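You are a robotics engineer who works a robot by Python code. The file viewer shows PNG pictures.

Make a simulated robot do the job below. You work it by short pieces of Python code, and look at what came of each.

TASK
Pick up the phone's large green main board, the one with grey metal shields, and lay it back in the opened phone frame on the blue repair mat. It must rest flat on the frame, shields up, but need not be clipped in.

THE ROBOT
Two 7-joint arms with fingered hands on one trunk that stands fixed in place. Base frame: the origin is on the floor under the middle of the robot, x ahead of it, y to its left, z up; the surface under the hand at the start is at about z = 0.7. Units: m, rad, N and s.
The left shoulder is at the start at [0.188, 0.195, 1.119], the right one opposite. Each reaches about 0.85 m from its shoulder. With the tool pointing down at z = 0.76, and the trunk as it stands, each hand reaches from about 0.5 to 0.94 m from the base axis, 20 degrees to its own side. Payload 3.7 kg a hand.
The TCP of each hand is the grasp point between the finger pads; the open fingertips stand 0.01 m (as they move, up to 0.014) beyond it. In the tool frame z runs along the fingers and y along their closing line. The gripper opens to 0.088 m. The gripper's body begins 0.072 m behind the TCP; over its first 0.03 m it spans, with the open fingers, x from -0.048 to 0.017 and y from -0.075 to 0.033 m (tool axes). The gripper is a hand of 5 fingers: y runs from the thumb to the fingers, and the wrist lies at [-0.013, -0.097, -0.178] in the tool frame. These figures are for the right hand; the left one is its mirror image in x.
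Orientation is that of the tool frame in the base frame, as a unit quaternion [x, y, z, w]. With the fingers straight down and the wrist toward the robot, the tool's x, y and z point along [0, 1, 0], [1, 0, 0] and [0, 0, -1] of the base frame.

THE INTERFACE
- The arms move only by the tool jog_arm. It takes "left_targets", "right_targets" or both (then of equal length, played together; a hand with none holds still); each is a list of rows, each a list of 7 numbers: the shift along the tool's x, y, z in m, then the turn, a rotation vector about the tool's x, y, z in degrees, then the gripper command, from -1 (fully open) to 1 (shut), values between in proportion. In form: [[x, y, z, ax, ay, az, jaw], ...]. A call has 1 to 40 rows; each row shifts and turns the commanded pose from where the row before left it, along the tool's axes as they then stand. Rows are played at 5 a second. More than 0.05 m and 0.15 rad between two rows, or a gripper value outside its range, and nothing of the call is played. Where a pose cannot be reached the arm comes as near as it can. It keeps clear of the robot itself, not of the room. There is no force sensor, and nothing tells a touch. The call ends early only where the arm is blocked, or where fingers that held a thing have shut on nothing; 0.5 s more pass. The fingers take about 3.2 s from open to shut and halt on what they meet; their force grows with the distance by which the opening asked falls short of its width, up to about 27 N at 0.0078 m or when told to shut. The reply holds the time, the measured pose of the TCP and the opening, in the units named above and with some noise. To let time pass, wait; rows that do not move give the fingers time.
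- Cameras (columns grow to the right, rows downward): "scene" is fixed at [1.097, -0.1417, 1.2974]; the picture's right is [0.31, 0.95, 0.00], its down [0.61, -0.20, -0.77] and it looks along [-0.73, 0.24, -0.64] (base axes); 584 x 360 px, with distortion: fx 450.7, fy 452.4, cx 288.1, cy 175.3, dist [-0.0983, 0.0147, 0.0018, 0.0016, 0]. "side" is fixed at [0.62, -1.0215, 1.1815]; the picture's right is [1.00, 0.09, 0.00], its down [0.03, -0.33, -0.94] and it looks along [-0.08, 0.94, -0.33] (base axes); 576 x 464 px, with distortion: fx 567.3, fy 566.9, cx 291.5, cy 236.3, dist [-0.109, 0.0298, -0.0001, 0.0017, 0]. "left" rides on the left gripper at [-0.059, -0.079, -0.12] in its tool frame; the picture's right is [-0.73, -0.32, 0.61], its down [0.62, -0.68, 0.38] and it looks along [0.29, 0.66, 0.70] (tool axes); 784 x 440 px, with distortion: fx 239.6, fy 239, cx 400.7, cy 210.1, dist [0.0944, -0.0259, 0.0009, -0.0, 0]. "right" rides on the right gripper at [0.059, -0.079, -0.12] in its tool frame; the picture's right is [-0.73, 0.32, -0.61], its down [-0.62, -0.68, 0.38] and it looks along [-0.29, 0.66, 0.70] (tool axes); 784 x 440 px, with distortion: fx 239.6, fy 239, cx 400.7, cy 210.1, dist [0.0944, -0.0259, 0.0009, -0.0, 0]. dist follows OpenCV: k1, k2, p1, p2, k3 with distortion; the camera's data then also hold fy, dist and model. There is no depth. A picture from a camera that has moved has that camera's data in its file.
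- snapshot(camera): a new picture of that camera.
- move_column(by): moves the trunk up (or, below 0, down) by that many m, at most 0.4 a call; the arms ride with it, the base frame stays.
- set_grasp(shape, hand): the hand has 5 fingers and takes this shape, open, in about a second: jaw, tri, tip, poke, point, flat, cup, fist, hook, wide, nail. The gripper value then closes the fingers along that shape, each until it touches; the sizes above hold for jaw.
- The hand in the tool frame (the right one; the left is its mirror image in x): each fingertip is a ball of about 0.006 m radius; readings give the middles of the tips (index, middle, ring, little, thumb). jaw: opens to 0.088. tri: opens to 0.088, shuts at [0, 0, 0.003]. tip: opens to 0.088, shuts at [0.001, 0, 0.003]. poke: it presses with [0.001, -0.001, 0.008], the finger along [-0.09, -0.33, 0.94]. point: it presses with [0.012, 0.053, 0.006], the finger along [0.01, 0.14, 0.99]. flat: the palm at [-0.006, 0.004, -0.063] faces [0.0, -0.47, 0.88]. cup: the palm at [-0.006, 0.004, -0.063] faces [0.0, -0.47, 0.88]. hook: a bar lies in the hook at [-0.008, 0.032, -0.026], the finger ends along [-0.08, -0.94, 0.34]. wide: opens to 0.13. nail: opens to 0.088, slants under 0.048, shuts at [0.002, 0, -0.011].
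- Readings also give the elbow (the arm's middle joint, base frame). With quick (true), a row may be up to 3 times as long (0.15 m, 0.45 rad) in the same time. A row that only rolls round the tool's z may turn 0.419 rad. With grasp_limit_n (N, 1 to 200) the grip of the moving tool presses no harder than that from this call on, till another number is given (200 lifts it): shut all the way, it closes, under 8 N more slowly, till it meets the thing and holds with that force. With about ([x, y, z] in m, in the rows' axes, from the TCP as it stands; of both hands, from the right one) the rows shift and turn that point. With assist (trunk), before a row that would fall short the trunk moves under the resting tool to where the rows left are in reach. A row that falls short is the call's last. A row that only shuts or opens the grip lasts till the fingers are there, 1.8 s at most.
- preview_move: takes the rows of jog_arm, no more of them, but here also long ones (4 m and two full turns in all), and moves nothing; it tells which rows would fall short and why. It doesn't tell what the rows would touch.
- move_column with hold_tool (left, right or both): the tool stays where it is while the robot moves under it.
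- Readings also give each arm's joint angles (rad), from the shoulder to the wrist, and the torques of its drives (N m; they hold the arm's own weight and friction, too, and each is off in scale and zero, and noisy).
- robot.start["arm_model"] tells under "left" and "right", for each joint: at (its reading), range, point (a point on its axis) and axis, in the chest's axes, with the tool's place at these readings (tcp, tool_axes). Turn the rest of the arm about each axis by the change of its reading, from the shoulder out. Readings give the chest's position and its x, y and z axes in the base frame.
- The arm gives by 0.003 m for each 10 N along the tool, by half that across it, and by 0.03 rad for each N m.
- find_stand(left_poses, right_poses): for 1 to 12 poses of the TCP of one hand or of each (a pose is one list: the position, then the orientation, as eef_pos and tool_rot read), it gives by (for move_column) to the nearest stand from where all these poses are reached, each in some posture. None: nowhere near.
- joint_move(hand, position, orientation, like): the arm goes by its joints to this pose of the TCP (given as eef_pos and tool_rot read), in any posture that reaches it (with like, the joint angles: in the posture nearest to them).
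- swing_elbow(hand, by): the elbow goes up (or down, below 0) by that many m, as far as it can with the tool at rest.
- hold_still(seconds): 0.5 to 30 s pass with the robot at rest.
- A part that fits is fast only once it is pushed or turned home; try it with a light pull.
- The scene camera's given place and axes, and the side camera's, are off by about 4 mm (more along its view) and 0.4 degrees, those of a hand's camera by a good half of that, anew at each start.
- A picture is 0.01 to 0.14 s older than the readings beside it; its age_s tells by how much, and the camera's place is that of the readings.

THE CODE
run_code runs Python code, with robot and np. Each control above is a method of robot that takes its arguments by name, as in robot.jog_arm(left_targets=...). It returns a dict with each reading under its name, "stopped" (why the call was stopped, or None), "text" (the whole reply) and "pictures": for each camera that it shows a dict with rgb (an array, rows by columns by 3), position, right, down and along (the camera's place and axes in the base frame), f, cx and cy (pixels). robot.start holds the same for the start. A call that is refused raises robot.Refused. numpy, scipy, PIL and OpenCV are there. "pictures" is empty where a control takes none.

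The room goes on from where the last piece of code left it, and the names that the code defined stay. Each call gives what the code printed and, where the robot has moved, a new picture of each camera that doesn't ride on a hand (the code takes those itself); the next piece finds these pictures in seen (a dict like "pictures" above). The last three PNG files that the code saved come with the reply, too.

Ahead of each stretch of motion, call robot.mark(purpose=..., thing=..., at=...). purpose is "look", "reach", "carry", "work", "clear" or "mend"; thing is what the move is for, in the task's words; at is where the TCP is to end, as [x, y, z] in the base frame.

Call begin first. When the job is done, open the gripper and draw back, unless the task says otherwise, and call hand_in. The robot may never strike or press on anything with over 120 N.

Request:
begin()

```text
The code runs in /workdir/runs/start0.
clock: 0.0
left_eef_pos: [0.5599, 0.2085, 0.9755]
left_tool_rot: [0.708, 0.706, 0.0, -0.001]
left_finger_gap: 0.0877
left_shape: jaw
left_fingertips: [[-0.0063, 0.0493, 0.0021], [0.0094, 0.0508, 0.0031], [0.022, 0.0501, -0.0005], [0.0366, 0.0483, -0.016], [-0.0001, -0.0499, 0.0015]]
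left_joint angles: [1.134, 0.754, -0.305, 2.436, 0.806, -2.007, 0.82]
left_joint torques: [9.55, 5.89, 4.14, 1.94, -0.27, 0.25, -0.14]
left_elbow: [0.3598, 0.4163, 0.9395]
right_eef_pos: [0.5514, -0.2346, 0.9622]
right_tool_rot: [0.707, 0.707, -0.001, 0.0]
right_finger_gap: 0.0877
right_shape: jaw
right_fingertips: [[0.0052, 0.0494, 0.002], [-0.0089, 0.0499, 0.0026], [-0.0231, 0.0505, -0.0001], [-0.0364, 0.0482, -0.0158], [0.0003, -0.0499, 0.0018]]
right_joint angles: [1.347, 1.216, -0.691, 2.463, -2.142, 1.569, -2.089]
right_joint torques: [7.35, 5.7, 5.95, -0.96, -0.44, -0.34, 0.01]
right_elbow: [0.3022, -0.5024, 1.0513]
trunk travel left (down, up): [-0.144, 0.272]
chest position: [0.171, -0.0002, 1.1283]
chest axes: [[0.8836, 0.0, -0.4683], [0.0, 1.0, 0.0], [0.4683, 0.0, 0.8836]]
at 0 s; pictures: scene, side
```

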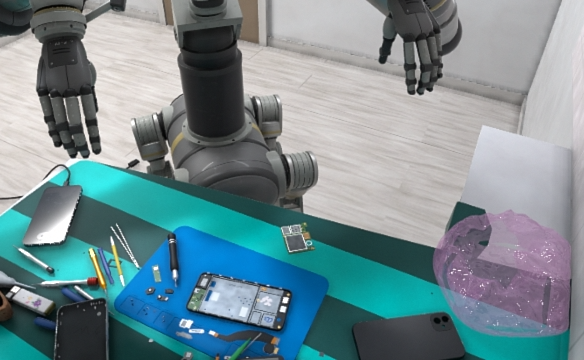

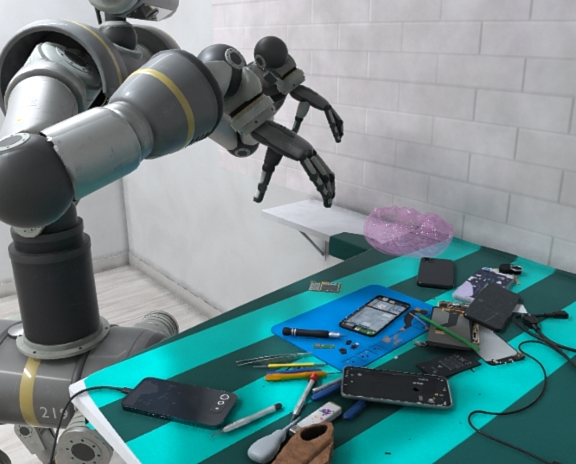

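```python
from PIL import Image
import cv2
print(robot.start.keys())
P={}
for c in ['scene','side','left','right']:
    r=robot.snapshot(camera=c); P[c]=r['pictures'][c]
    print(c,{k:v for k,v in P[c].items() if k!='rgb'})
def crop(p,box,s,name):
    im=Image.fromarray(p['rgb']).crop(box); im=im.resize((im.width*s,im.height*s),Image.BICUBIC); im.save(name)
crop(P['scene'],(160,200,340,350),6,'a.png')
crop(P['side'],(280,260,440,360),7,'b.png')
Image.fromarray(np.vstack([P['left']['rgb'],P['right']['rgb']])).save('c.png')
print(robot.start['arm_model'])
```

```text
dict_keys(['stopped', 'text', 'clock', 'left_eef_pos', 'left_tool_rot', 'left_finger_gap', 'left_shape', 'left_fingertips', 'left_joint angles', 'left_joint torques', 'left_elbow', 'right_eef_pos', 'right_tool_rot', 'right_finger_gap', 'right_shape', 'right_fingertips', 'right_joint angles', 'right_joint torques', 'right_elbow', 'trunk travel left (down, up)', 'chest position', 'chest axes', 'pictures', 'arm_model'])
scene {'position': array([ 1.097 , -0.1417,  1.2974]), 'right': array([0.3102, 0.9507, 0.    ]), 'down': array([ 0.6122, -0.1998, -0.765 ]), 'along': array([-0.7273,  0.2374, -0.644 ]), 'f': 450.7, 'cx': 288.1, 'cy': 175.3, 'fy': 452.4, 'dist': array([-0.0983,  0.0147,  0.0018,  0.0016,  0.    ]), 'model': 'radial', 'age_s': 0.042}
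side {'position': array([ 0.62  , -1.0215,  1.1815]), 'right': array([0.996 , 0.0896, 0.    ]), 'down': array([ 0.0294, -0.3267, -0.9447]), 'along': array([-0.0846,  0.9409, -0.328 ]), 'f': 567.3, 'cx': 291.5, 'cy': 236.3, 'fy': 566.9, 'dist': array([-1.09e-01,  2.98e-02, -1.00e-04,  1.70e-03,  0.00e+00]), 'model': 'radial', 'age_s': 0.03}
left {'position': array([0.4807, 0.1492, 1.0968]), 'right': array([-0.3231, -0.7253, -0.6079]), 'down': array([-0.6807,  0.6243, -0.3832]), 'along': array([ 0.6575,  0.29  , -0.6954]), 'f': 239.6, 'cx': 400.7, 'cy': 210.1, 'fy': 239.0, 'dist': array([ 0.0944, -0.0259,  0.0009, -0.    ,  0.    ]), 'model': 'radial', 'age_s': 0.048}
right {'position': array([ 0.4698, -0.1731,  1.0842]), 'right': array([ 0.3229, -0.726 ,  0.6072]), 'down': array([-0.6812, -0.6236, -0.3835]), 'along': array([ 0.6571, -0.2898, -0.696 ]), 'f': 239.6, 'cx': 400.7, 'cy': 210.1, 'fy': 239.0, 'dist': array([ 0.0944, -0.0259,  0.0009, -0.    ,  0.    ]), 'model': 'radial', 'age_s': 0.029}
{'left': {'at': [1.13464, 0.75433, -0.30491, 2.43613, 0.80564, -2.00695, 0.82065], 'range': [[-1.15192, 2.96706], [-0.40143, 2.56563], [-2.56563, 2.56563], [0.03491, 2.51327], [-2.86234, 2.86234], [-2.00713, 2.00713], [-3.00197, 3.00197]], 'point': [[0.02, 0.125, 0.0], [0.02, 0.195, 0.0], [0.0859, 0.2634, -0.0307], [0.2575, 0.4164, -0.0791], [0.2719, 0.3595, 0.0053], [0.2467, 0.2209, 0.1596], [0.2965, 0.2209, 0.1363]], 'axis': [[0.0, -1.0, 0.0], [0.4224, 0.0, 0.9064], [-0.6605, -0.6849, 0.3078], [0.4653, -0.6951, -0.548], [0.1207, 0.6632, -0.7386], [-0.3101, -0.6817, -0.6627], [-0.9057, 0.0, 0.4239]], 'slides': [False, False, False, False, False, False, False], 'tcp': [0.4156, 0.2084, 0.0478], 'tool_axes': [[0.0, 1.0, 0.0], [0.8836, 0.0, 0.4683], [0.4683, 0.0, -0.8836]]}, 'right':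 {'at': [1.34652, 1.21719, -0.69185, 2.46231, -2.14222, 1.56957, -2.08898], 'range': [[-1.15192, 2.96706], [-0.40143, 2.56563], [-2.56563, 2.56563], [0.03491, 2.51327], [-2.86234, 2.86234], [-2.00713, 2.00713], [-3.00197, 3.00197]], 'point': [[0.02, -0.125, 0.0], [0.02, -0.195, 0.0], [0.0537, -0.2887, -0.0077], [0.155, -0.5006, -0.0071], [0.1998, -0.4277, 0.0499], [0.244, -0.2463, 0.1435], [0.2938, -0.2463, 0.1202]], 'axis': [[0.0, -1.0, 0.0], [-0.2223, 0.0, -0.975], [0.3376, -0.9381, -0.077], [-0.5625, -0.2666, 0.7826], [0.2115, 0.8686, 0.448], [-0.3682, 0.4954, -0.7868], [0.9057, -0.0004, -0.424]], 'slides': [False, False, False, False, False, False, False], 'tcp': [0.4128, -0.2337, 0.0317], 'tool_axes': [[0.0005, 1.0, 0.0], [0.8837, -0.0004, 0.4681], [0.4681, -0.0002, -0.8837]]}}
at 0 s; pictures: a.png, b.png, c.png
```

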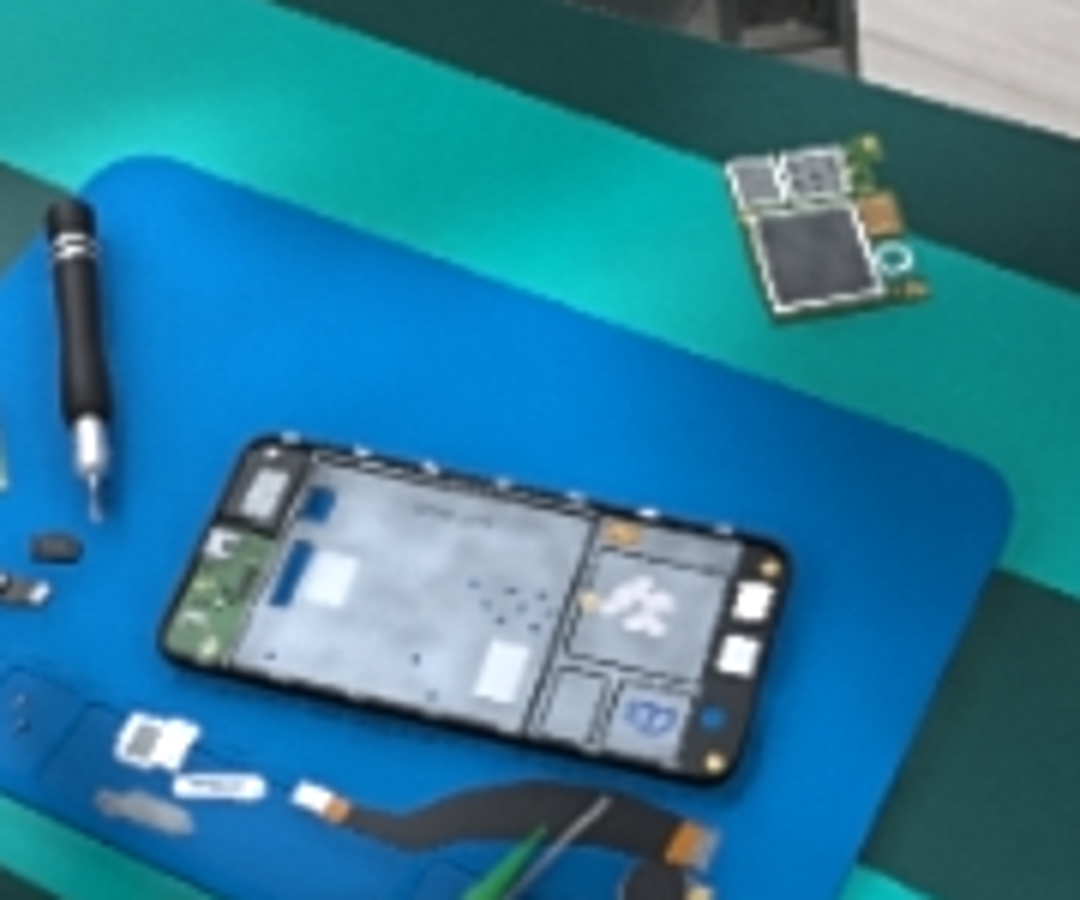

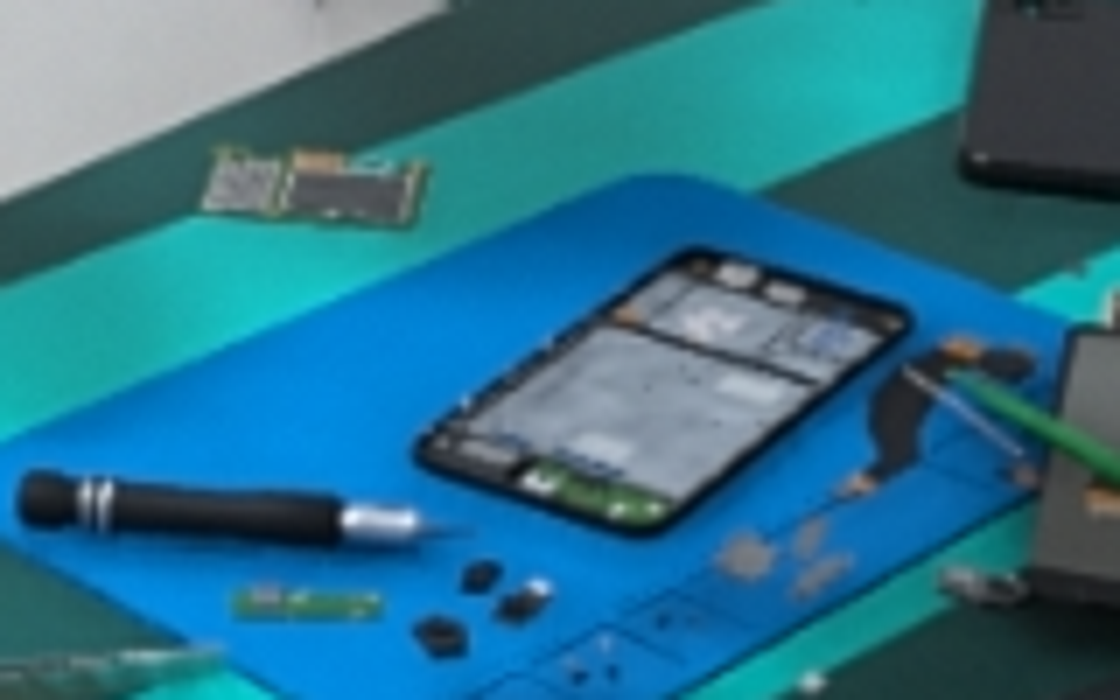

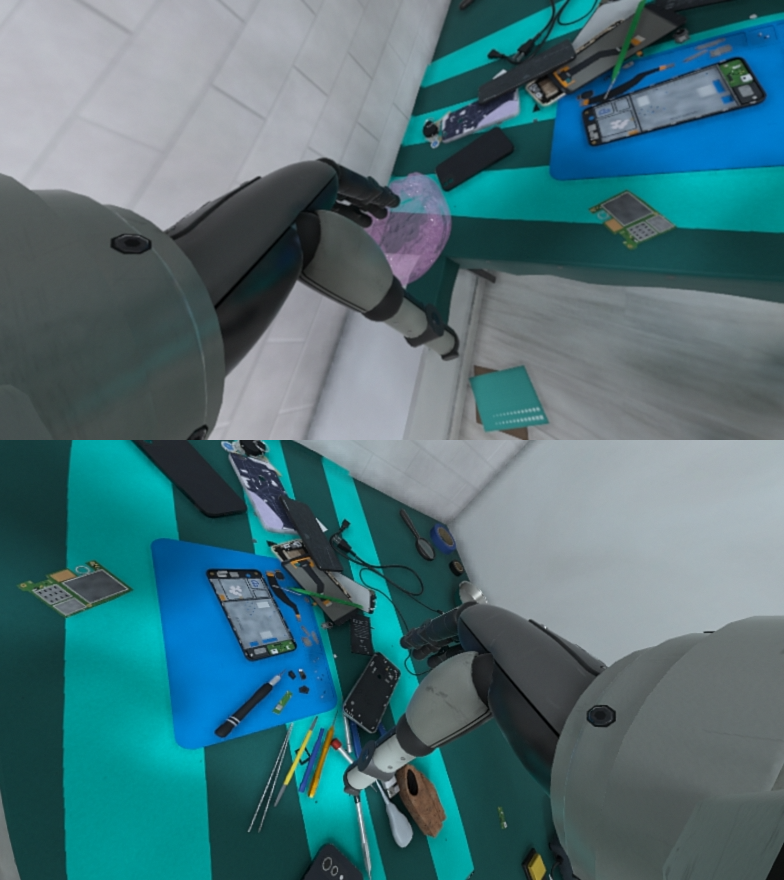

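```python
def KD(p):
    return np.array([[p['f'],0,p['cx']],[0,p['fy'],p['cy']],[0,0,1.]]),np.array(p['dist'],float)
def Rc(p): return np.array([p['right'],p['down'],p['along']])
def proj(p,X):
    X=np.asarray(X,float); sh=X.shape[:-1]
    c=(X.reshape(-1,3)-p['position'])@Rc(p).T
    x=c[:,0]/c[:,2]; y=c[:,1]/c[:,2]; k1,k2,p1,p2,k3=p['dist']; r2=x*x+y*y
    d=1+k1*r2+k2*r2*r2+k3*r2**3
    u=x*d+2*p1*x*y+p2*(r2+2*x*x); v=y*d+p1*(r2+2*y*y)+2*p2*x*y
    return np.stack([u*p['f']+p['cx'],v*p['fy']+p['cy']],-1).reshape(*sh,2)
def ray(p,uv):
    K,D=KD(p)
    n=cv2.undistortPointsIter(np.array([[uv]],float),K,D,None,None,(3,100,1e-10))[0,0]
    d=Rc(p).T@np.array([n[0],n[1],1]); return d/np.linalg.norm(d)
def onz(p,uv,z):
    d=ray(p,uv); return p['position']+d*(z-p['position'][2])/d[2]
def tri(obs):
    A=np.zeros((3,3));b=np.zeros(3)
    for p,uv in obs:
        d=ray(p,uv);M=np.eye(3)-np.outer(d,d);A+=M;b+=M@p['position']
    X=np.linalg.solve(A,b); return X,[np.round(proj(p,X)-uv,1) for p,uv in obs]
def snap(c,n=6):
    ps=[robot.snapshot(camera=c)['pictures'][c] for i in range(n)]
    p=dict(ps[0]); p['rgb']=np.mean([q['rgb'] for q in ps],0).round().astype(np.uint8)
    for k in ['position','right','down','along']: p[k]=np.mean([q[k] for q in ps],0)
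    return p
def ortho(p,x0,x1,y0,y1,z,res=0.00025,grid=0.02):
    # image up = +x, image left = +y
    xs=np.arange(x1,x0,-res); ys=np.arange(y1,y0,-res)
    X,Y=np.meshgrid(xs,ys,indexing='ij')
    uv=proj(p,np.stack([X,Y,np.full_like(X,z)],-1)).astype(np.float32)
    im=cv2.remap(p['rgb'],uv[...,0],uv[...,1],cv2.INTER_CUBIC)
    if grid:
        for x in np.arange(np.ceil(x0/grid)*grid,x1,grid):
            r=int(round((x1-x)/res)); cv2.line(im,(0,r),(8,r),(255,255,0),1); cv2.putText(im,'%.2f'%x,(9,r+4),0,0.35,(255,255,0))
            for y in np.arange(np.ceil(y0/grid)*grid,y1,grid):
                c=int(round((y1-y)/res)); cv2.circle(im,(c,r),1,(255,0,0),-1)
        for y in np.arange(np.ceil(y0/grid)*grid,y1,grid):
            c=int(round((y1-y)/res)); cv2.putText(im,'%.2f'%y,(c-14,12),0,0.35,(255,255,0))
    return im
P={c:snap(c) for c in P}
# points from crops
def sc(u,v): return (160+(u+.5)/6-.5,200+(v+.5)/6-.5)
def sd(u,v): return (280+(u+.5)/7-.5,260+(v+.5)/7-.5)
for n,a,b in [('brd corner',sc(775,322),sd(411,226)),('brd corner2',sc(724,162),sd(200,210)),('copper',sc(882,213),sd(318,160)),('white1',sc(752,600),sd(738,272)),('white2',sc(737,655),sd(785,292)),('wsq',sc(330,578),sd(605,445)),('wsq2',sc(503,671),sd(745,386))]:
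    print(n,tri([(P['scene'],a),(P['side'],b)]))
crop(P['left'],(570,40,784,260),5,'a.png')
crop(P['right'],(0,90,320,240),4,'b.png')
```

```text
brd corner (array([0.62136194, 0.01475327, 0.70481408]), [array([ 0.1, -0.7]), array([0.4, 0.4])])
brd corner2 (array([0.56020538, 0.01867541, 0.70628543]), [array([ 0. , -0.1]), array([0.1, 0.1])])
copper (array([0.59313055, 0.05710676, 0.70591705]), [array([ 0.1, -0.5]), array([0.3, 0.3])])
white1 (array([ 0.71152762, -0.02099681,  0.71086499]), [array([ 0.1, -0.8]), array([0.5, 0.4])])
white2 (array([ 0.72420233, -0.02901742,  0.70885351]), [array([ 0.1, -1. ]), array([0.6, 0.5])])
wsq (array([ 0.67154172, -0.1227564 ,  0.70960073]), [array([ 0.1, -0.5]), array([0.3, 0.3])])
wsq2 (array([ 0.70993074, -0.08617626,  0.70836876]), [array([ 0.2, -1.3]), array([0.8, 0.7])])
at 0 s; pictures: a.png, b.png
```

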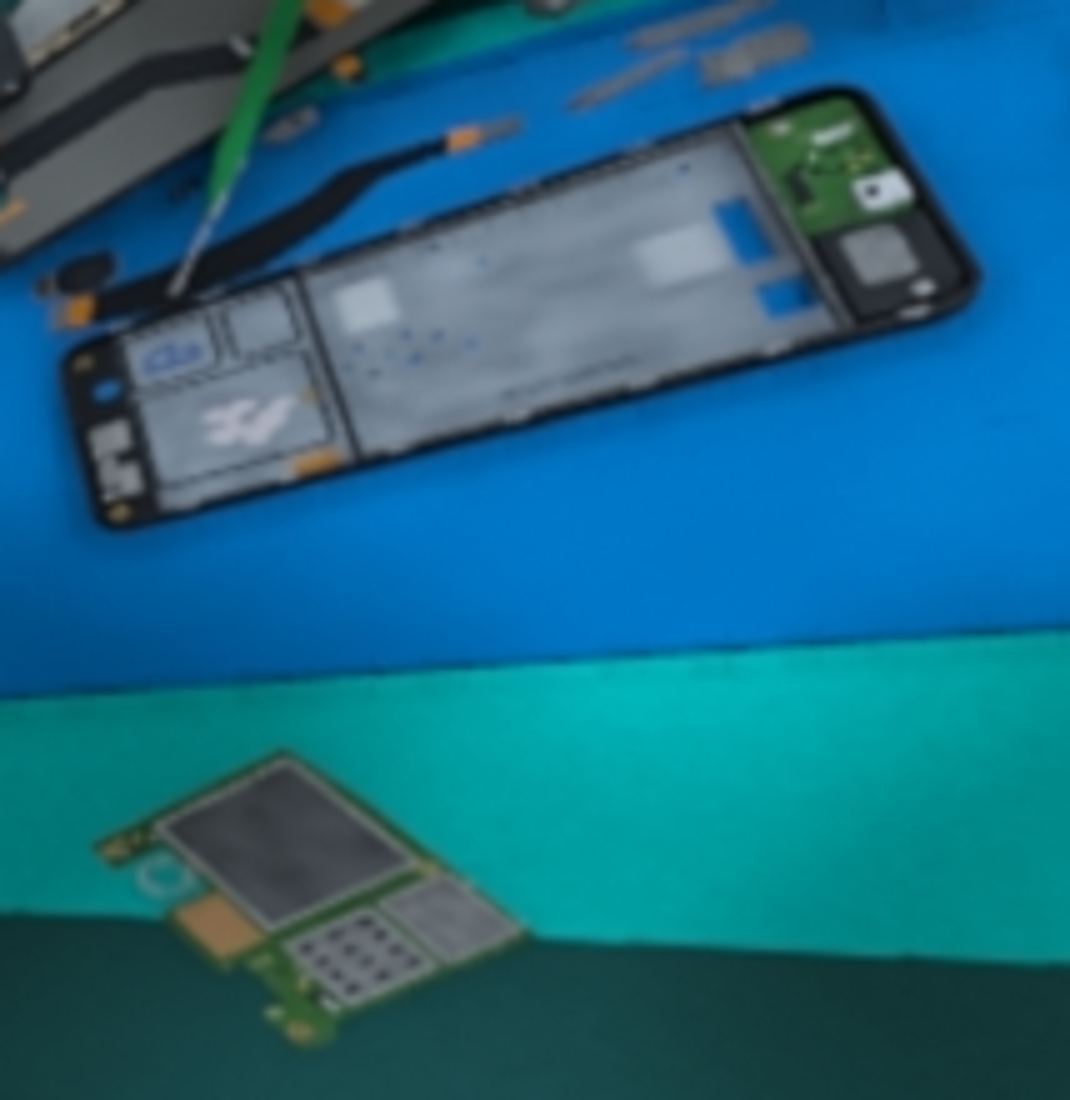

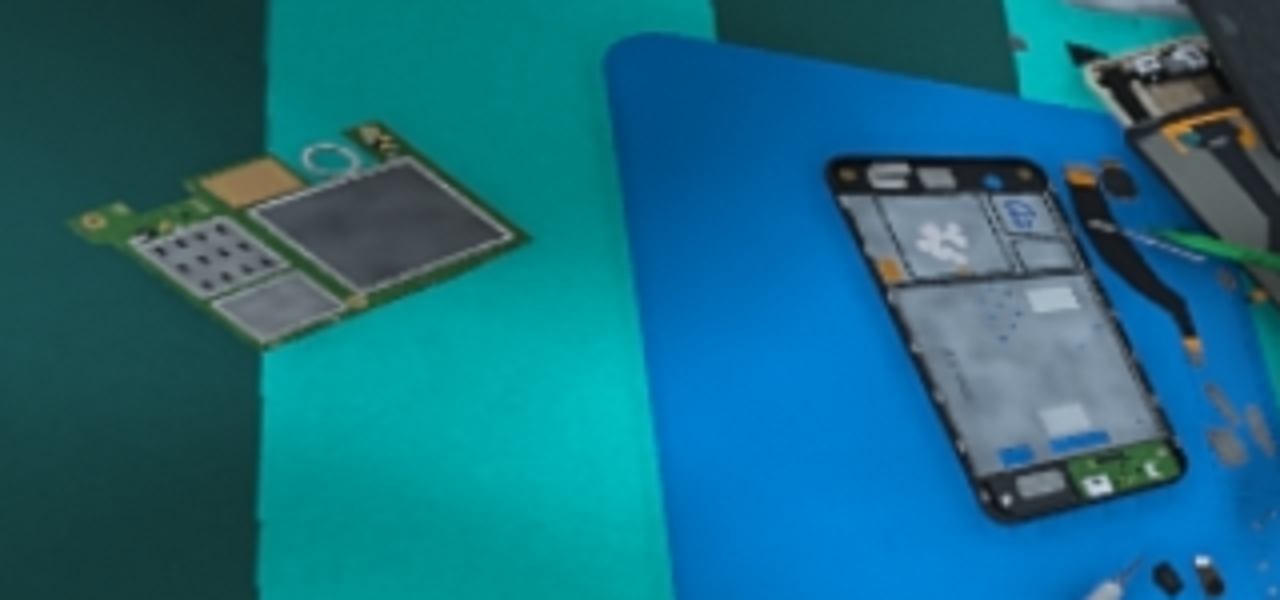

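```python
def lf(u,v): return (570+(u+.5)/5-.5,40+(v+.5)/5-.5)
def rt(u,v): return (0+(u+.5)/4-.5,90+(v+.5)/4-.5)
pts={'c1':(sc(775,322),sd(411,226),lf(283,748),rt(533,239)),'c2':(sc(724,162),sd(200,210),lf(533,934),rt(263,351)),'copper':(sc(882,213),sd(318,160),lf(219,927),rt(252,181)),'wsq':(sc(330,578),sd(605,445),lf(684,251),rt(1063,418)),'wsq2':(sc(503,671),sd(745,386),lf(366,304),rt(1052,300)),'ring':(sc(893,259),sd(370,167),lf(167,877),rt(330,160))}
for n,o in pts.items():
    print(n,tri(list(zip(P.values(),o))),tri(list(zip(P.values(),o))[2:]))
ims=[ortho(P[c],0.54,0.65,-0.01,0.10,0.703,0.0002) for c in P]
Image.fromarray(np.vstack([np.hstack(ims[:2]),np.hstack(ims[2:])])).save('a.png')
ims=[ortho(P[c],0.62,0.77,-0.18,0.02,0.707,0.0003) for c in P]
Image.fromarray(np.vstack([np.hstack(ims[:2]),np.hstack(ims[2:])])).save('b.png')
```

```text
c1 (array([0.62005708, 0.01599788, 0.70339291]), [array([ 0.5, -0.9]), array([-0.3,  0.8]), array([ 0.3, -0.1]), array([ 1.5, -0.7])]) (array([0.6194468 , 0.01628466, 0.70304084]), [array([0.6, 0.5]), array([ 0.8, -0.4])])
c2 (array([0.55827504, 0.02025793, 0.70432013]), [array([ 0.6, -0.3]), array([-0.8,  0.6]), array([ 0.4, -0.7]), array([ 1.2, -1.1])]) (array([0.55766285, 0.02059753, 0.70269326]), [array([0.4, 0.3]), array([ 0.6, -0.3])])
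copper (array([0.59154792, 0.05825876, 0.70440337]), [array([ 0.3, -0.7]), array([-0.5,  0.7]), array([-0.2, -0.4]), array([ 1.1, -0.7])]) (array([0.59083771, 0.05839583, 0.70377869]), [array([0.2, 0.2]), array([ 0.4, -0.1])])
wsq (array([ 0.66909766, -0.11989677,  0.70713624]), [array([ 1.8, -1.3]), array([-1.2,  0.7]), array([-1.5,  0.5]), array([3.2, 0.3])]) (array([ 0.66512599, -0.11732389,  0.71182315]), [array([0.7, 0.6]), array([ 0.6, -0.5])])
wsq2 (array([ 0.70829998, -0.08417973,  0.70650451]), [array([ 1.3, -1.8]), array([-0.2,  1.1]), array([-0.4,  0.5]), array([ 2.4, -0.1])]) (array([ 0.70545592, -0.08280729,  0.70929328]), [array([0.7, 0.7]), array([ 0.7, -0.6])])
ring (array([0.60775378, 0.05608254, 0.70339088]), [array([ 0.5, -1.1]), array([-0.1,  0.8]), array([ 0.2, -0.1]), array([ 1.6, -0.6])]) (array([0.60714066, 0.05634486, 0.70312731]), [array([0.4, 0.4]), array([ 0.7, -0.3])])
at 0 s; pictures: a.png, b.png
```

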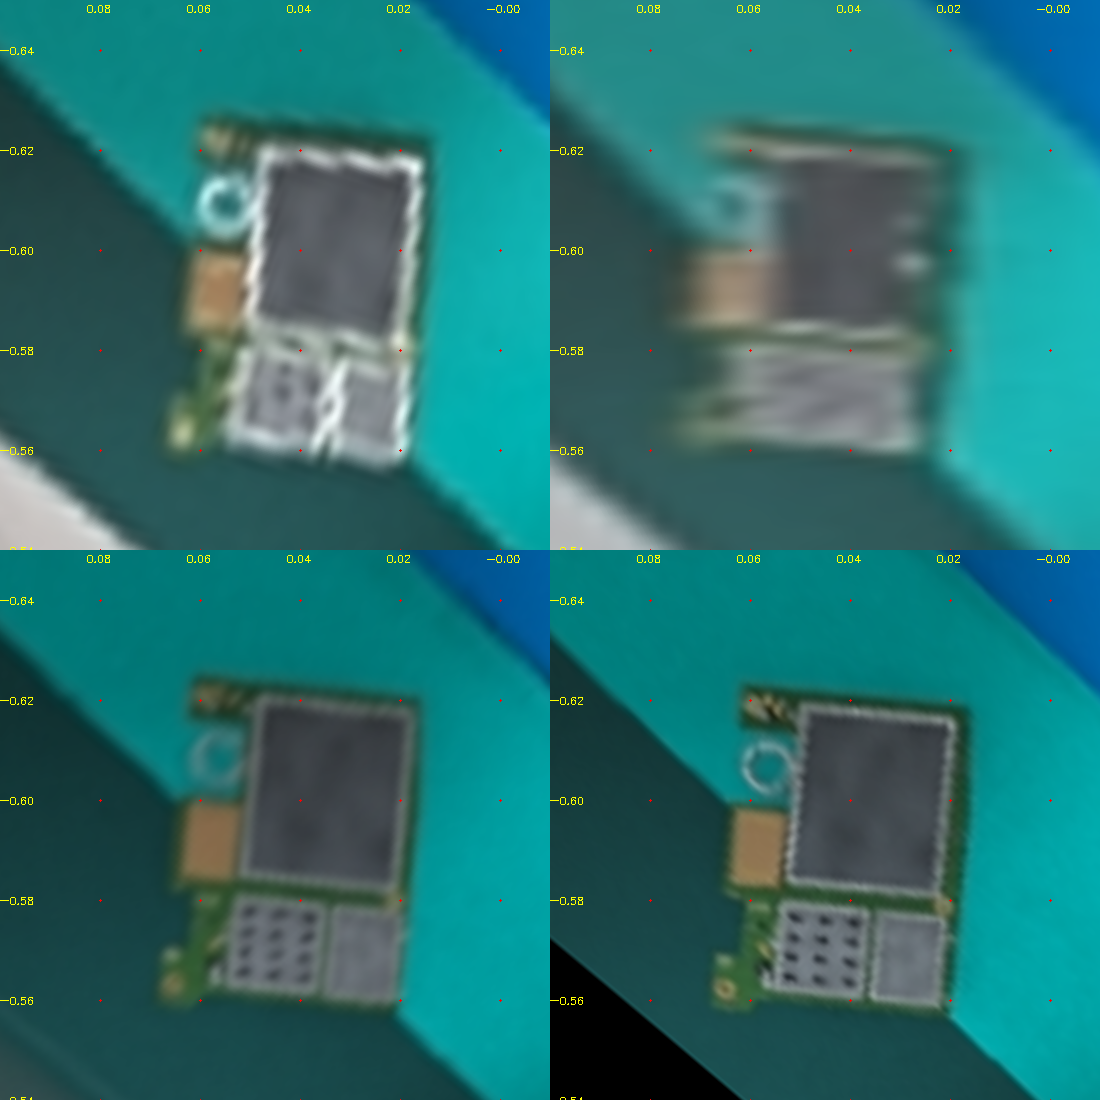

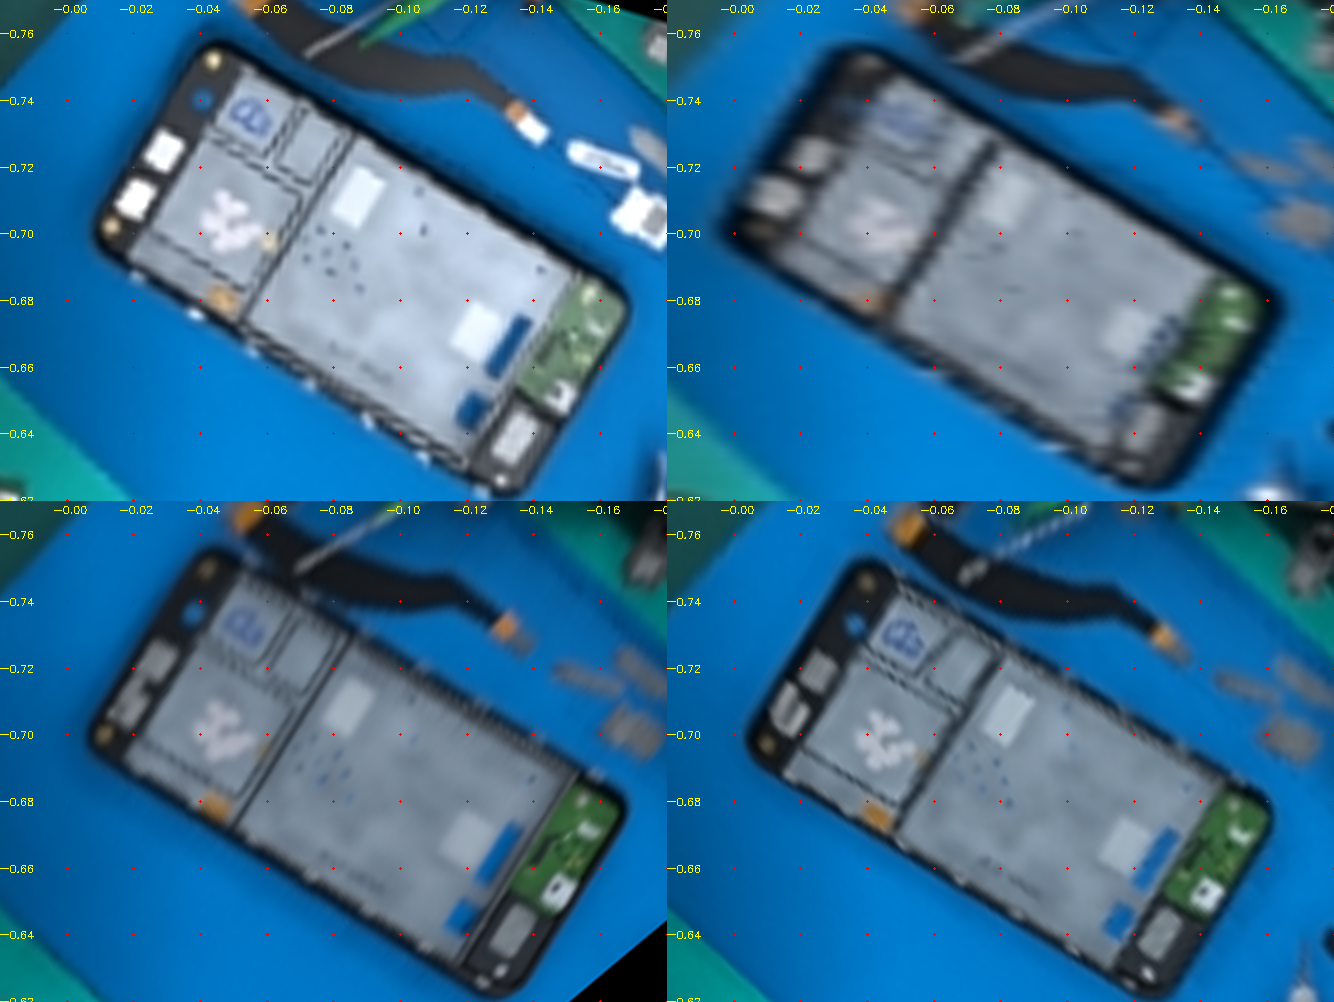

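```python
from scipy.spatial.transform import Rotation as Rot, Slerp
def Rdown(yaw):
    a=np.radians(yaw); y=np.array([np.cos(a),np.sin(a),0]); z=np.array([0,0,-1.]); return np.stack([np.cross(y,z),y,z],1)
def q(R): return Rot.from_matrix(R).as_quat().tolist()
def rows_from(p,R,poses):
    rows=[]
    for p2,R2,g in poses:
        rows.append([*(R.T@(np.array(p2)-p)),*np.degrees(Rot.from_matrix(R.T@R2).as_rotvec()),g]); p,R=np.array(p2),R2
    return [[float(v) for v in r] for r in rows]
def seg(p,R,p2,R2,g0,g1,n,ease=True):
    s=Slerp([0,1],Rot.from_matrix([R,R2])); out=[]
    for i in range(1,n+1):
        t=i/n
        if ease: t=0.5*t+0.5*(0.5-0.5*np.cos(np.pi*t))
        t=min(t,1)
        out.append((np.array(p)+(np.array(p2)-p)*t,s(t).as_matrix(),g0+(g1-g0)*t))
    return out
s=robot.snapshot(camera='right'); print(s.keys()); print(s['text'])
p0=np.array(robot.start['right_eef_pos']); R0=Rot.from_quat(robot.start['right_tool_rot']).as_matrix()
print(robot.find_stand(right_poses=[[0.591,0.041,0.708,*q(Rdown(94))],[0.591,0.041,0.76,*q(Rdown(94))],[0.712,-0.045,0.715,*q(Rdown(58))],[0.712,-0.045,0.80,*q(Rdown(58))]])['text'])
poses=[([0.591,0.041,0.76],Rdown(94),-0.3),([0.591,0.041,0.708],Rdown(94),-0.3),([0.591,0.041,0.75],Rdown(94),-0.3),([0.712,-0.045,0.75],Rdown(58),-0.3),([0.712,-0.045,0.715],Rdown(58),-0.3)]
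print(robot.preview_move(right_targets=rows_from(p0,R0,poses))['text'])
```

```text
dict_keys(['stopped', 'text', 'taken', 'pictures'])
taken
by: -0.1
right hand would fall short: row 1, 2 (row 1: joint 3, 7 at its end (1 is at the shoulder); short by 0.063 m and 0.349 rad; another posture of the arm reaches the last pose; with assist the robot looks for a place from which the rows are in reach)
right fingertips at the last pose, as now bent (base frame): [[0.733, 0.0, 0.715], [0.745, -0.006, 0.714], [0.757, -0.014, 0.717], [0.767, -0.022, 0.733], [0.685, -0.086, 0.715]]
at 0 s; pictures: scene, side
```

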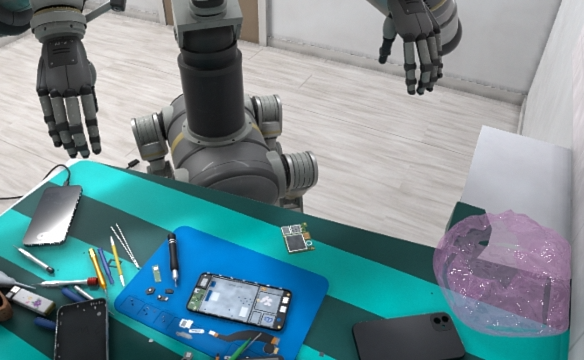

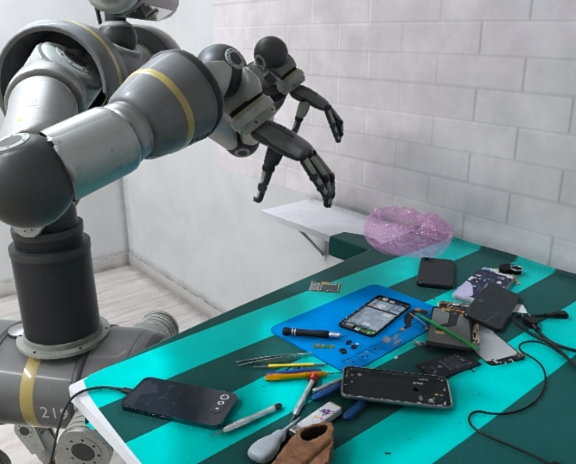

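```python
from scipy.optimize import least_squares
AM=robot.start['arm_model']
CP=np.array(robot.start['chest position']); CA=np.array(robot.start['chest axes']).T
def fk(h,qq,CP=CP,CA=CA,all=False):
    m=AM[h]; R=np.eye(3); t=np.zeros(3); pts=[]
    for i in range(7):
        pt=np.array(m['point'][i]); pts.append(CP+CA@(R@pt+t))
        Ri=Rot.from_rotvec(np.array(m['axis'][i])*(qq[i]-m['at'][i])).as_matrix()
        t=t+R@(pt-Ri@pt); R=R@Ri
    p=CP+CA@(R@np.array(m['tcp'])+t); Rt=CA@R@np.array(m['tool_axes']).T
    return (p,Rt,pts) if all else (p,Rt)
for h in AM: print(fk(h,AM[h]['at']))
def ik(h,p,R,q0,w=0.003,CP=CP,CA=CA):
    lo,hi=np.array(AM[h]['range']).T
    def f(x):
        a,b=fk(h,x,CP,CA); return np.r_[a-p,0.3*Rot.from_matrix(R.T@b).as_rotvec(),w*(x-q0)]
    r=least_squares(f,np.clip(q0,lo+1e-4,hi-1e-4),bounds=(lo,hi)); return r.x,np.linalg.norm(r.fun[:6])
rng=np.random.default_rng(0)
for h,yaw in [('right',94),('left',-86),('right',4),('left',4),('right',86),('left',-94)]:
    lo,hi=np.array(AM[h]['range']).T; print(h,yaw)
    for k in range(10):
        x,e=ik(h,np.array([0.591,0.041,0.708]),Rdown(yaw),np.array(AM[h]['at']) if k==0 else rng.uniform(lo,hi))
        if e<0.003 or k==0: print('  ',x.round(2),round(e,4),fk(h,x,all=True)[2][3].round(2))
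```

```text
(array([0.5606089, 0.2082   , 0.9759106]), array([[ 0.00000000e+00,  1.00005385e+00, -2.03103134e-17],
       [ 1.00000000e+00,  0.00000000e+00,  0.00000000e+00],
       [ 0.00000000e+00,  2.03103134e-17, -1.00005385e+00]]))
(array([ 0.55059519, -0.2339    ,  0.96299588]), array([[ 4.41800000e-04,  1.00004855e+00, -2.23550000e-04],
       [ 1.00000000e+00, -4.00000000e-04, -2.00000000e-04],
       [-2.34150000e-04, -2.23550000e-04, -1.00004855e+00]]))
right 94
   [ 2.18  0.11 -2.57  1.54 -2.86 -0.24 -1.93] 0.0025 [ 0.52 -0.22  1.13]
   [ 2.18  0.11 -2.57  1.54  0.25  0.24  1.24] 0.0003 [ 0.52 -0.22  1.13]
   [ 0.81 -0.17 -0.24  1.54 -2.59  1.72  1.91] 0.0001 [ 0.32 -0.13  0.82]
   [ 2.18  0.11 -2.57  1.54 -2.86 -0.24 -1.93] 0.0025 [ 0.52 -0.22  1.13]
   [ 2.18  0.11 -2.57  1.54 -2.86 -0.24 -1.93] 0.0025 [ 0.52 -0.22  1.13]
   [ 2.18  0.11 -2.57  1.54 -2.86 -0.24 -1.93] 0.0025 [ 0.52 -0.22  1.13]
   [ 2.18  0.11 -2.57  1.54 -2.86 -0.24 -1.93] 0.0025 [ 0.52 -0.22  1.13]
left -86
   [ 0.93  0.41 -0.66  1.68  1.08 -1.34 -0.85] 0.0001 [0.34 0.31 0.85]
   [ 0.86  0.31 -0.51  1.67  0.98 -1.46 -0.92] 0.0002 [0.33 0.28 0.83]
   [ 1.52  0.68 -1.55  1.68 -1.63  0.75  2.48] 0.0002 [0.43 0.38 0.98]
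   [ 0.91  0.38 -0.61  1.68  1.05 -1.38 -0.87] 0.0001 [0.34 0.3  0.84]
   [ 0.76  0.08 -0.25  1.68  0.76 -1.66 -1.09] 0.0001 [0.31 0.21 0.81]
right 4
   [ 1.41  0.35 -1.57  1.81 -2.86  1.43 -1.66] 0.0001 [ 0.45 -0.28  0.92]
   [ 2.12  0.02 -2.42  1.81  0.64 -1.04  2.27] 0.0001 [ 0.52 -0.18  1.12]
   [ 1.67  0.31 -1.87  1.81 -2.72  1.34 -1.4 ] 0.0002 [ 0.49 -0.27  0.99]
   [ 1.41  0.35 -1.57  1.81 -2.86  1.43 -1.66] 0.0005 [ 0.45 -0.28  0.92]
   [ 0.63 -0.07 -0.63  1.81 -0.31 -1.41  0.53] 0.0001 [ 0.26 -0.15  0.79]
   [ 1.46  0.35 -1.64  1.81  0.31 -1.41  1.54] 0.0001 [ 0.46 -0.28  0.94]
left 4
   [ 0.87  0.39 -0.93  1.94 -0.01 -1.51  1.05] 0.0001 [0.32 0.3  0.83]
   [ 0.49 -0.12 -0.38  1.94 -0.36 -1.38  0.37] 0.0001 [0.22 0.15 0.79]
   [ 0.97  0.45 -1.06  1.94  0.05 -1.51  1.16] 0.0002 [0.35 0.32 0.85]
   [ 1.27  0.54 -1.41  1.94  0.21 -1.47  1.45] 0.0001 [0.4  0.34 0.91]
   [ 1.56  0.54 -1.75  1.94  0.34 -1.4   1.71] 0.0001 [0.45 0.34 0.97]
right 86
   [ 2.19  0.12 -2.57  1.6  -2.64 -0.12 -2.05] 0.0003 [ 0.52 -0.22  1.14]
   [ 1.46  0.47 -1.46  1.6   1.33 -0.83 -0.5 ] 0.0001 [ 0.45 -0.32  0.95]
   [ 2.17  0.14 -2.54  1.6  -2.86 -0.11 -1.84] 0.0001 [ 0.52 -0.23  1.13]
   [ 2.08  0.26 -2.37  1.6   2.2  -0.18 -0.76] 0.0002 [ 0.52 -0.26  1.1 ]
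   [ 2.17  0.14 -2.54  1.6  -2.86 -0.11 -1.84] 0.0 [ 0.52 -0.23  1.13]
   [ 1.88  0.39 -2.06  1.6   1.67 -0.41 -0.45] 0.0002 [ 0.5  -0.3   1.05]
left -94
   [ 0.95  0.38 -0.64  1.62  1.12 -1.42 -1.  ] 0.0001 [0.35 0.3  0.85]
   [ 0.79 -0.34  0.19  1.62 -2.86  1.96  1.53] 0.0002 [0.31 0.09 0.83]
   [ 1.41  0.64 -1.37  1.62 -1.61  0.93  2.27] 0.0 [0.42 0.37 0.95]
   [ 1.63  0.65 -1.68  1.62  1.71 -0.74 -0.88] 0.0001 [0.45 0.37 1.  ]
   [ 0.78 -0.04 -0.13  1.62  0.67 -1.8  -1.3 ] 0.0 [0.31 0.18 0.81]
at 0 s; pictures: none, as the robot has not moved
```

```python
pL=np.array(robot.start['left_eef_pos']); RL=Rot.from_quat(robot.start['left_tool_rot']).as_matrix()
poses=[([0.591,0.041,0.76],Rdown(-94),-0.3),([0.591,0.041,0.70],Rdown(-94),-0.3),([0.591,0.041,0.75],Rdown(-94),-0.3),([0.712,-0.045,0.75],Rdown(-122),-0.3),([0.712,-0.045,0.71],Rdown(-122),-0.3),([0.68,-0.1,0.71],Rdown(-122),-0.3)]
print(robot.preview_move(left_targets=rows_from(pL,RL,poses))['text'])
print(robot.find_stand(left_poses=[[*p,*q(R)] for p,R,g in poses[:5]])['text'])
print(robot.find_stand(left_poses=[[*p,*q(R)] for p,R,g in poses])['text'])
x=np.array(AM['left']['at'])
for p,R,g in poses:
    x,e=ik('left',np.array(p),R,x); print(x.round(2),round(e,4),fk('left',x,all=True)[2][3].round(2))
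poses=[([0.591,0.041,0.76],Rdown(86),-0.3),([0.591,0.041,0.70],Rdown(86),-0.3),([0.591,0.041,0.75],Rdown(86),-0.3),([0.712,-0.045,0.75],Rdown(58),-0.3),([0.712,-0.045,0.71],Rdown(58),-0.3),([0.68,-0.1,0.71],Rdown(58),-0.3)]
print(robot.preview_move(right_targets=rows_from(p0,R0,poses))['text'])
```

```text
left hand would fall short: row 5 (row 5: the arm is stretched; short by 0.023 m and 0.0 rad; another posture of the arm reaches the last pose; with assist the robot looks for a place from which the rows are in reach)
left fingertips at the last pose, as now bent (base frame): [[0.651, -0.139, 0.709], [0.663, -0.147, 0.708], [0.675, -0.155, 0.711], [0.687, -0.16, 0.728], [0.708, -0.058, 0.71]]
by: -0.1
by: -0.1
[ 1.    0.39 -0.61  1.73  1.15 -1.52 -0.9 ] 0.0001 [0.37 0.31 0.86]
[ 0.95  0.38 -0.64  1.6   1.12 -1.41 -1.02] 0.0 [0.35 0.3  0.85]
[ 0.99  0.39 -0.62  1.71  1.15 -1.5  -0.92] 0.0 [0.36 0.31 0.86]
[ 1.56 -0.12 -0.69  0.47  1.18 -1.58 -1.75] 0.0005 [0.49 0.14 0.98]
[ 1.61 -0.2  -0.69  0.19  1.18 -1.47 -1.92] 0.0061 [0.49 0.11 1.  ]
[ 1.5  -0.22 -0.72  0.42  1.15 -1.47 -1.73] 0.0001 [0.47 0.1  0.97]
every row is in reach
right fingertips at the last pose, as now bent (base frame): [[0.701, -0.055, 0.71], [0.713, -0.061, 0.709], [0.725, -0.069, 0.712], [0.735, -0.077, 0.728], [0.653, -0.141, 0.71]]
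at 0 s; pictures: scene, side
```

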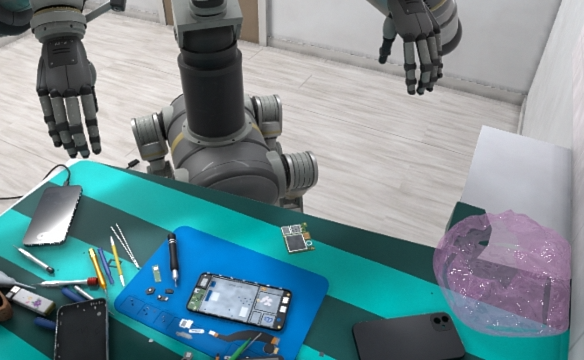

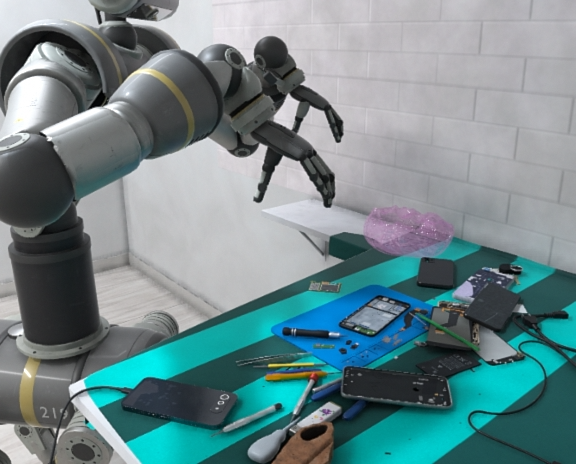

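```python
robot.mark(purpose='reach',thing='green main board',at=[0.591,0.041,0.71])
r=robot.move_column(by=-0.1); print(r['text'])
r=robot.set_grasp(shape='nail',hand='left'); print(r['text'])
```

```text
clock: 1.8
left_eef_pos: [0.5697, 0.2081, 0.7958]
left_tool_rot: [0.703, 0.702, -0.084, -0.082]
left_finger_gap: 0.0877
left_shape: jaw
left_fingertips: [[-0.0063, 0.0493, 0.0021], [0.0094, 0.0508, 0.0031], [0.022, 0.0501, -0.0005], [0.0366, 0.0483, -0.016], [-0.0001, -0.0499, 0.0015]]
left_joint angles: [1.227, 0.817, -0.304, 2.512, 0.878, -2.005, 0.904]
left_joint torques: [6.87, 7.57, 3.57, 2.51, -0.23, 0.16, -0.18]
left_elbow: [0.3776, 0.4313, 0.8094]
right_eef_pos: [0.5551, -0.2339, 0.7688]
right_tool_rot: [0.701, 0.7, -0.099, -0.097]
right_finger_gap: 0.0877
right_shape: jaw
right_fingertips: [[0.0052, 0.0494, 0.002], [-0.0089, 0.0499, 0.0026], [-0.0231, 0.0505, -0.0001], [-0.0364, 0.0482, -0.0158], [0.0003, -0.0499, 0.0018]]
right_joint angles: [1.351, 1.23, -0.634, 2.506, -2.131, 1.592, -2.075]
right_joint torques: [5.69, 7.13, 5.39, -0.32, -0.39, -0.3, -0.06]
right_elbow: [0.3461, -0.5034, 0.9161]
trunk travel left (down, up): [-0.044, 0.372]
chest position: [0.2486, 0.0001, 1.0253]
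chest axes: [[0.6858, 0.0, -0.7278], [0.0, 1.0, 0.0], [0.7278, 0.0, 0.6858]]
clock: 2.7
left_eef_pos: [0.5695, 0.2078, 0.7941]
left_tool_rot: [0.702, 0.703, -0.084, -0.081]
left_finger_gap: 0.086
left_shape: nail
left_fingertips: [[0.0006, 0.0482, 0.0021], [0.0082, -0.0034, -0.0381], [0.02, -0.006, -0.0447], [0.03, -0.006, -0.0477], [-0.0001, -0.0499, 0.0015]]
left_joint angles: [1.225, 0.817, -0.304, 2.51, 0.876, -2.005, 0.904]
left_joint torques: [7.05, 7.31, 4.09, 2.79, -0.16, 0.11, -0.18]
left_elbow: [0.3827, 0.431, 0.8083]
right_eef_pos: [0.5551, -0.2339, 0.7675]
right_tool_rot: [0.7, 0.7, -0.101, -0.098]
right_finger_gap: 0.0877
right_shape: jaw
right_fingertips: [[0.0052, 0.0494, 0.002], [-0.0089, 0.0499, 0.0026], [-0.0231, 0.0505, -0.0001], [-0.0364, 0.0482, -0.0158], [0.0003, -0.0499, 0.0018]]
right_joint angles: [1.349, 1.23, -0.634, 2.505, -2.131, 1.592, -2.075]
right_joint torques: [5.76, 7.44, 5.59, 0.19, -0.33, -0.23, 0.0]
right_elbow: [0.3498, -0.5028, 0.9152]
trunk travel left (down, up): [-0.044, 0.372]
chest position: [0.2493, 0.0007, 1.0262]
chest axes: [[0.685, 0.0, -0.7285], [0.0, 1.0, 0.0], [0.7285, 0.0, 0.685]]
at 3 s; pictures: scene, side
```

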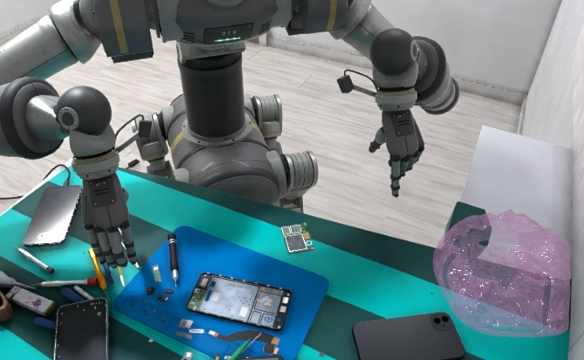

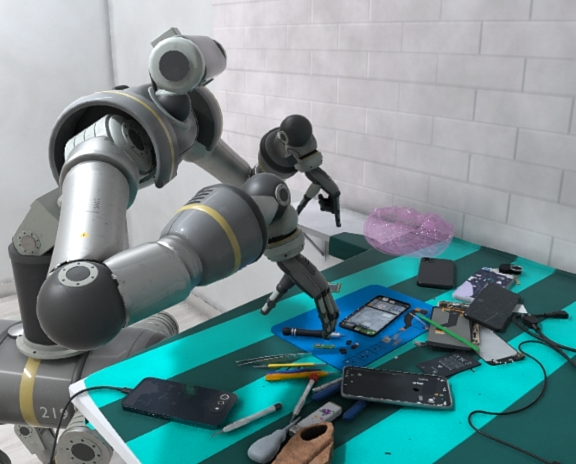

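```python
st=r
P0=P
P1={c:snap(c) for c in P}
Image.fromarray(np.vstack([P1['left']['rgb'],P1['right']['rgb']])).save('c.png')
ims=[ortho(P1[c],0.54,0.65,-0.01,0.10,0.703,0.0002) for c in ['left','right']]
Image.fromarray(np.hstack(ims[:2])).save('a.png')
ims=[ortho(P1[c],0.62,0.77,-0.18,0.02,0.707,0.0003) for c in ['left','right']]
Image.fromarray(np.hstack(ims[:2])).save('b.png')
pL=np.array(st['left_eef_pos']); RL=Rot.from_quat(st['left_tool_rot']).as_matrix()
CP1=np.array(st['chest position']); CA1=np.array(st['chest axes']).T
poses=[([0.591,0.041,0.76],Rdown(-94),-0.3),([0.591,0.041,0.70],Rdown(-94),-0.3),([0.591,0.041,0.75],Rdown(-94),-0.3),([0.712,-0.045,0.75],Rdown(-122),-0.3),([0.712,-0.045,0.71],Rdown(-122),-0.3),([0.68,-0.1,0.71],Rdown(-122),-0.3)]
print(robot.preview_move(left_targets=rows_from(pL,RL,poses))['text'])
x=np.array(st['left_joint angles'])
for p,R,g in poses:
    x,e=ik('left',np.array(p),R,x,CP=CP1,CA=CA1); print(x.round(2),round(e,4),fk('left',x,CP1,CA1,all=True)[2][3].round(2))
```

```text
every row is in reach
left fingertips at the last pose, as now bent (base frame): [[0.653, -0.14, 0.706], [0.687, -0.101, 0.746], [0.7, -0.105, 0.753], [0.708, -0.109, 0.756], [0.706, -0.057, 0.707]]
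[ 1.36  0.45 -0.55  2.14  1.25 -1.71 -0.54] 0.0001 [0.44 0.33 0.76]
[ 1.25  0.48 -0.59  2.08  1.17 -1.6  -0.67] 0.0 [0.41 0.33 0.75]
[ 1.34  0.46 -0.56  2.13  1.24 -1.69 -0.56] 0.0 [0.44 0.33 0.76]
[ 1.74  0.1  -0.71  1.32  1.31 -1.8  -1.2 ] 0.0001 [0.54 0.21 0.83]
[ 1.69  0.1  -0.73  1.27  1.28 -1.74 -1.27] 0.0 [0.53 0.21 0.81]
[ 1.66  0.01 -0.78  1.33  1.23 -1.7  -1.16] 0.0 [0.53 0.18 0.81]
at 3 s; pictures: scene, side, c.png, a.png, b.png
```

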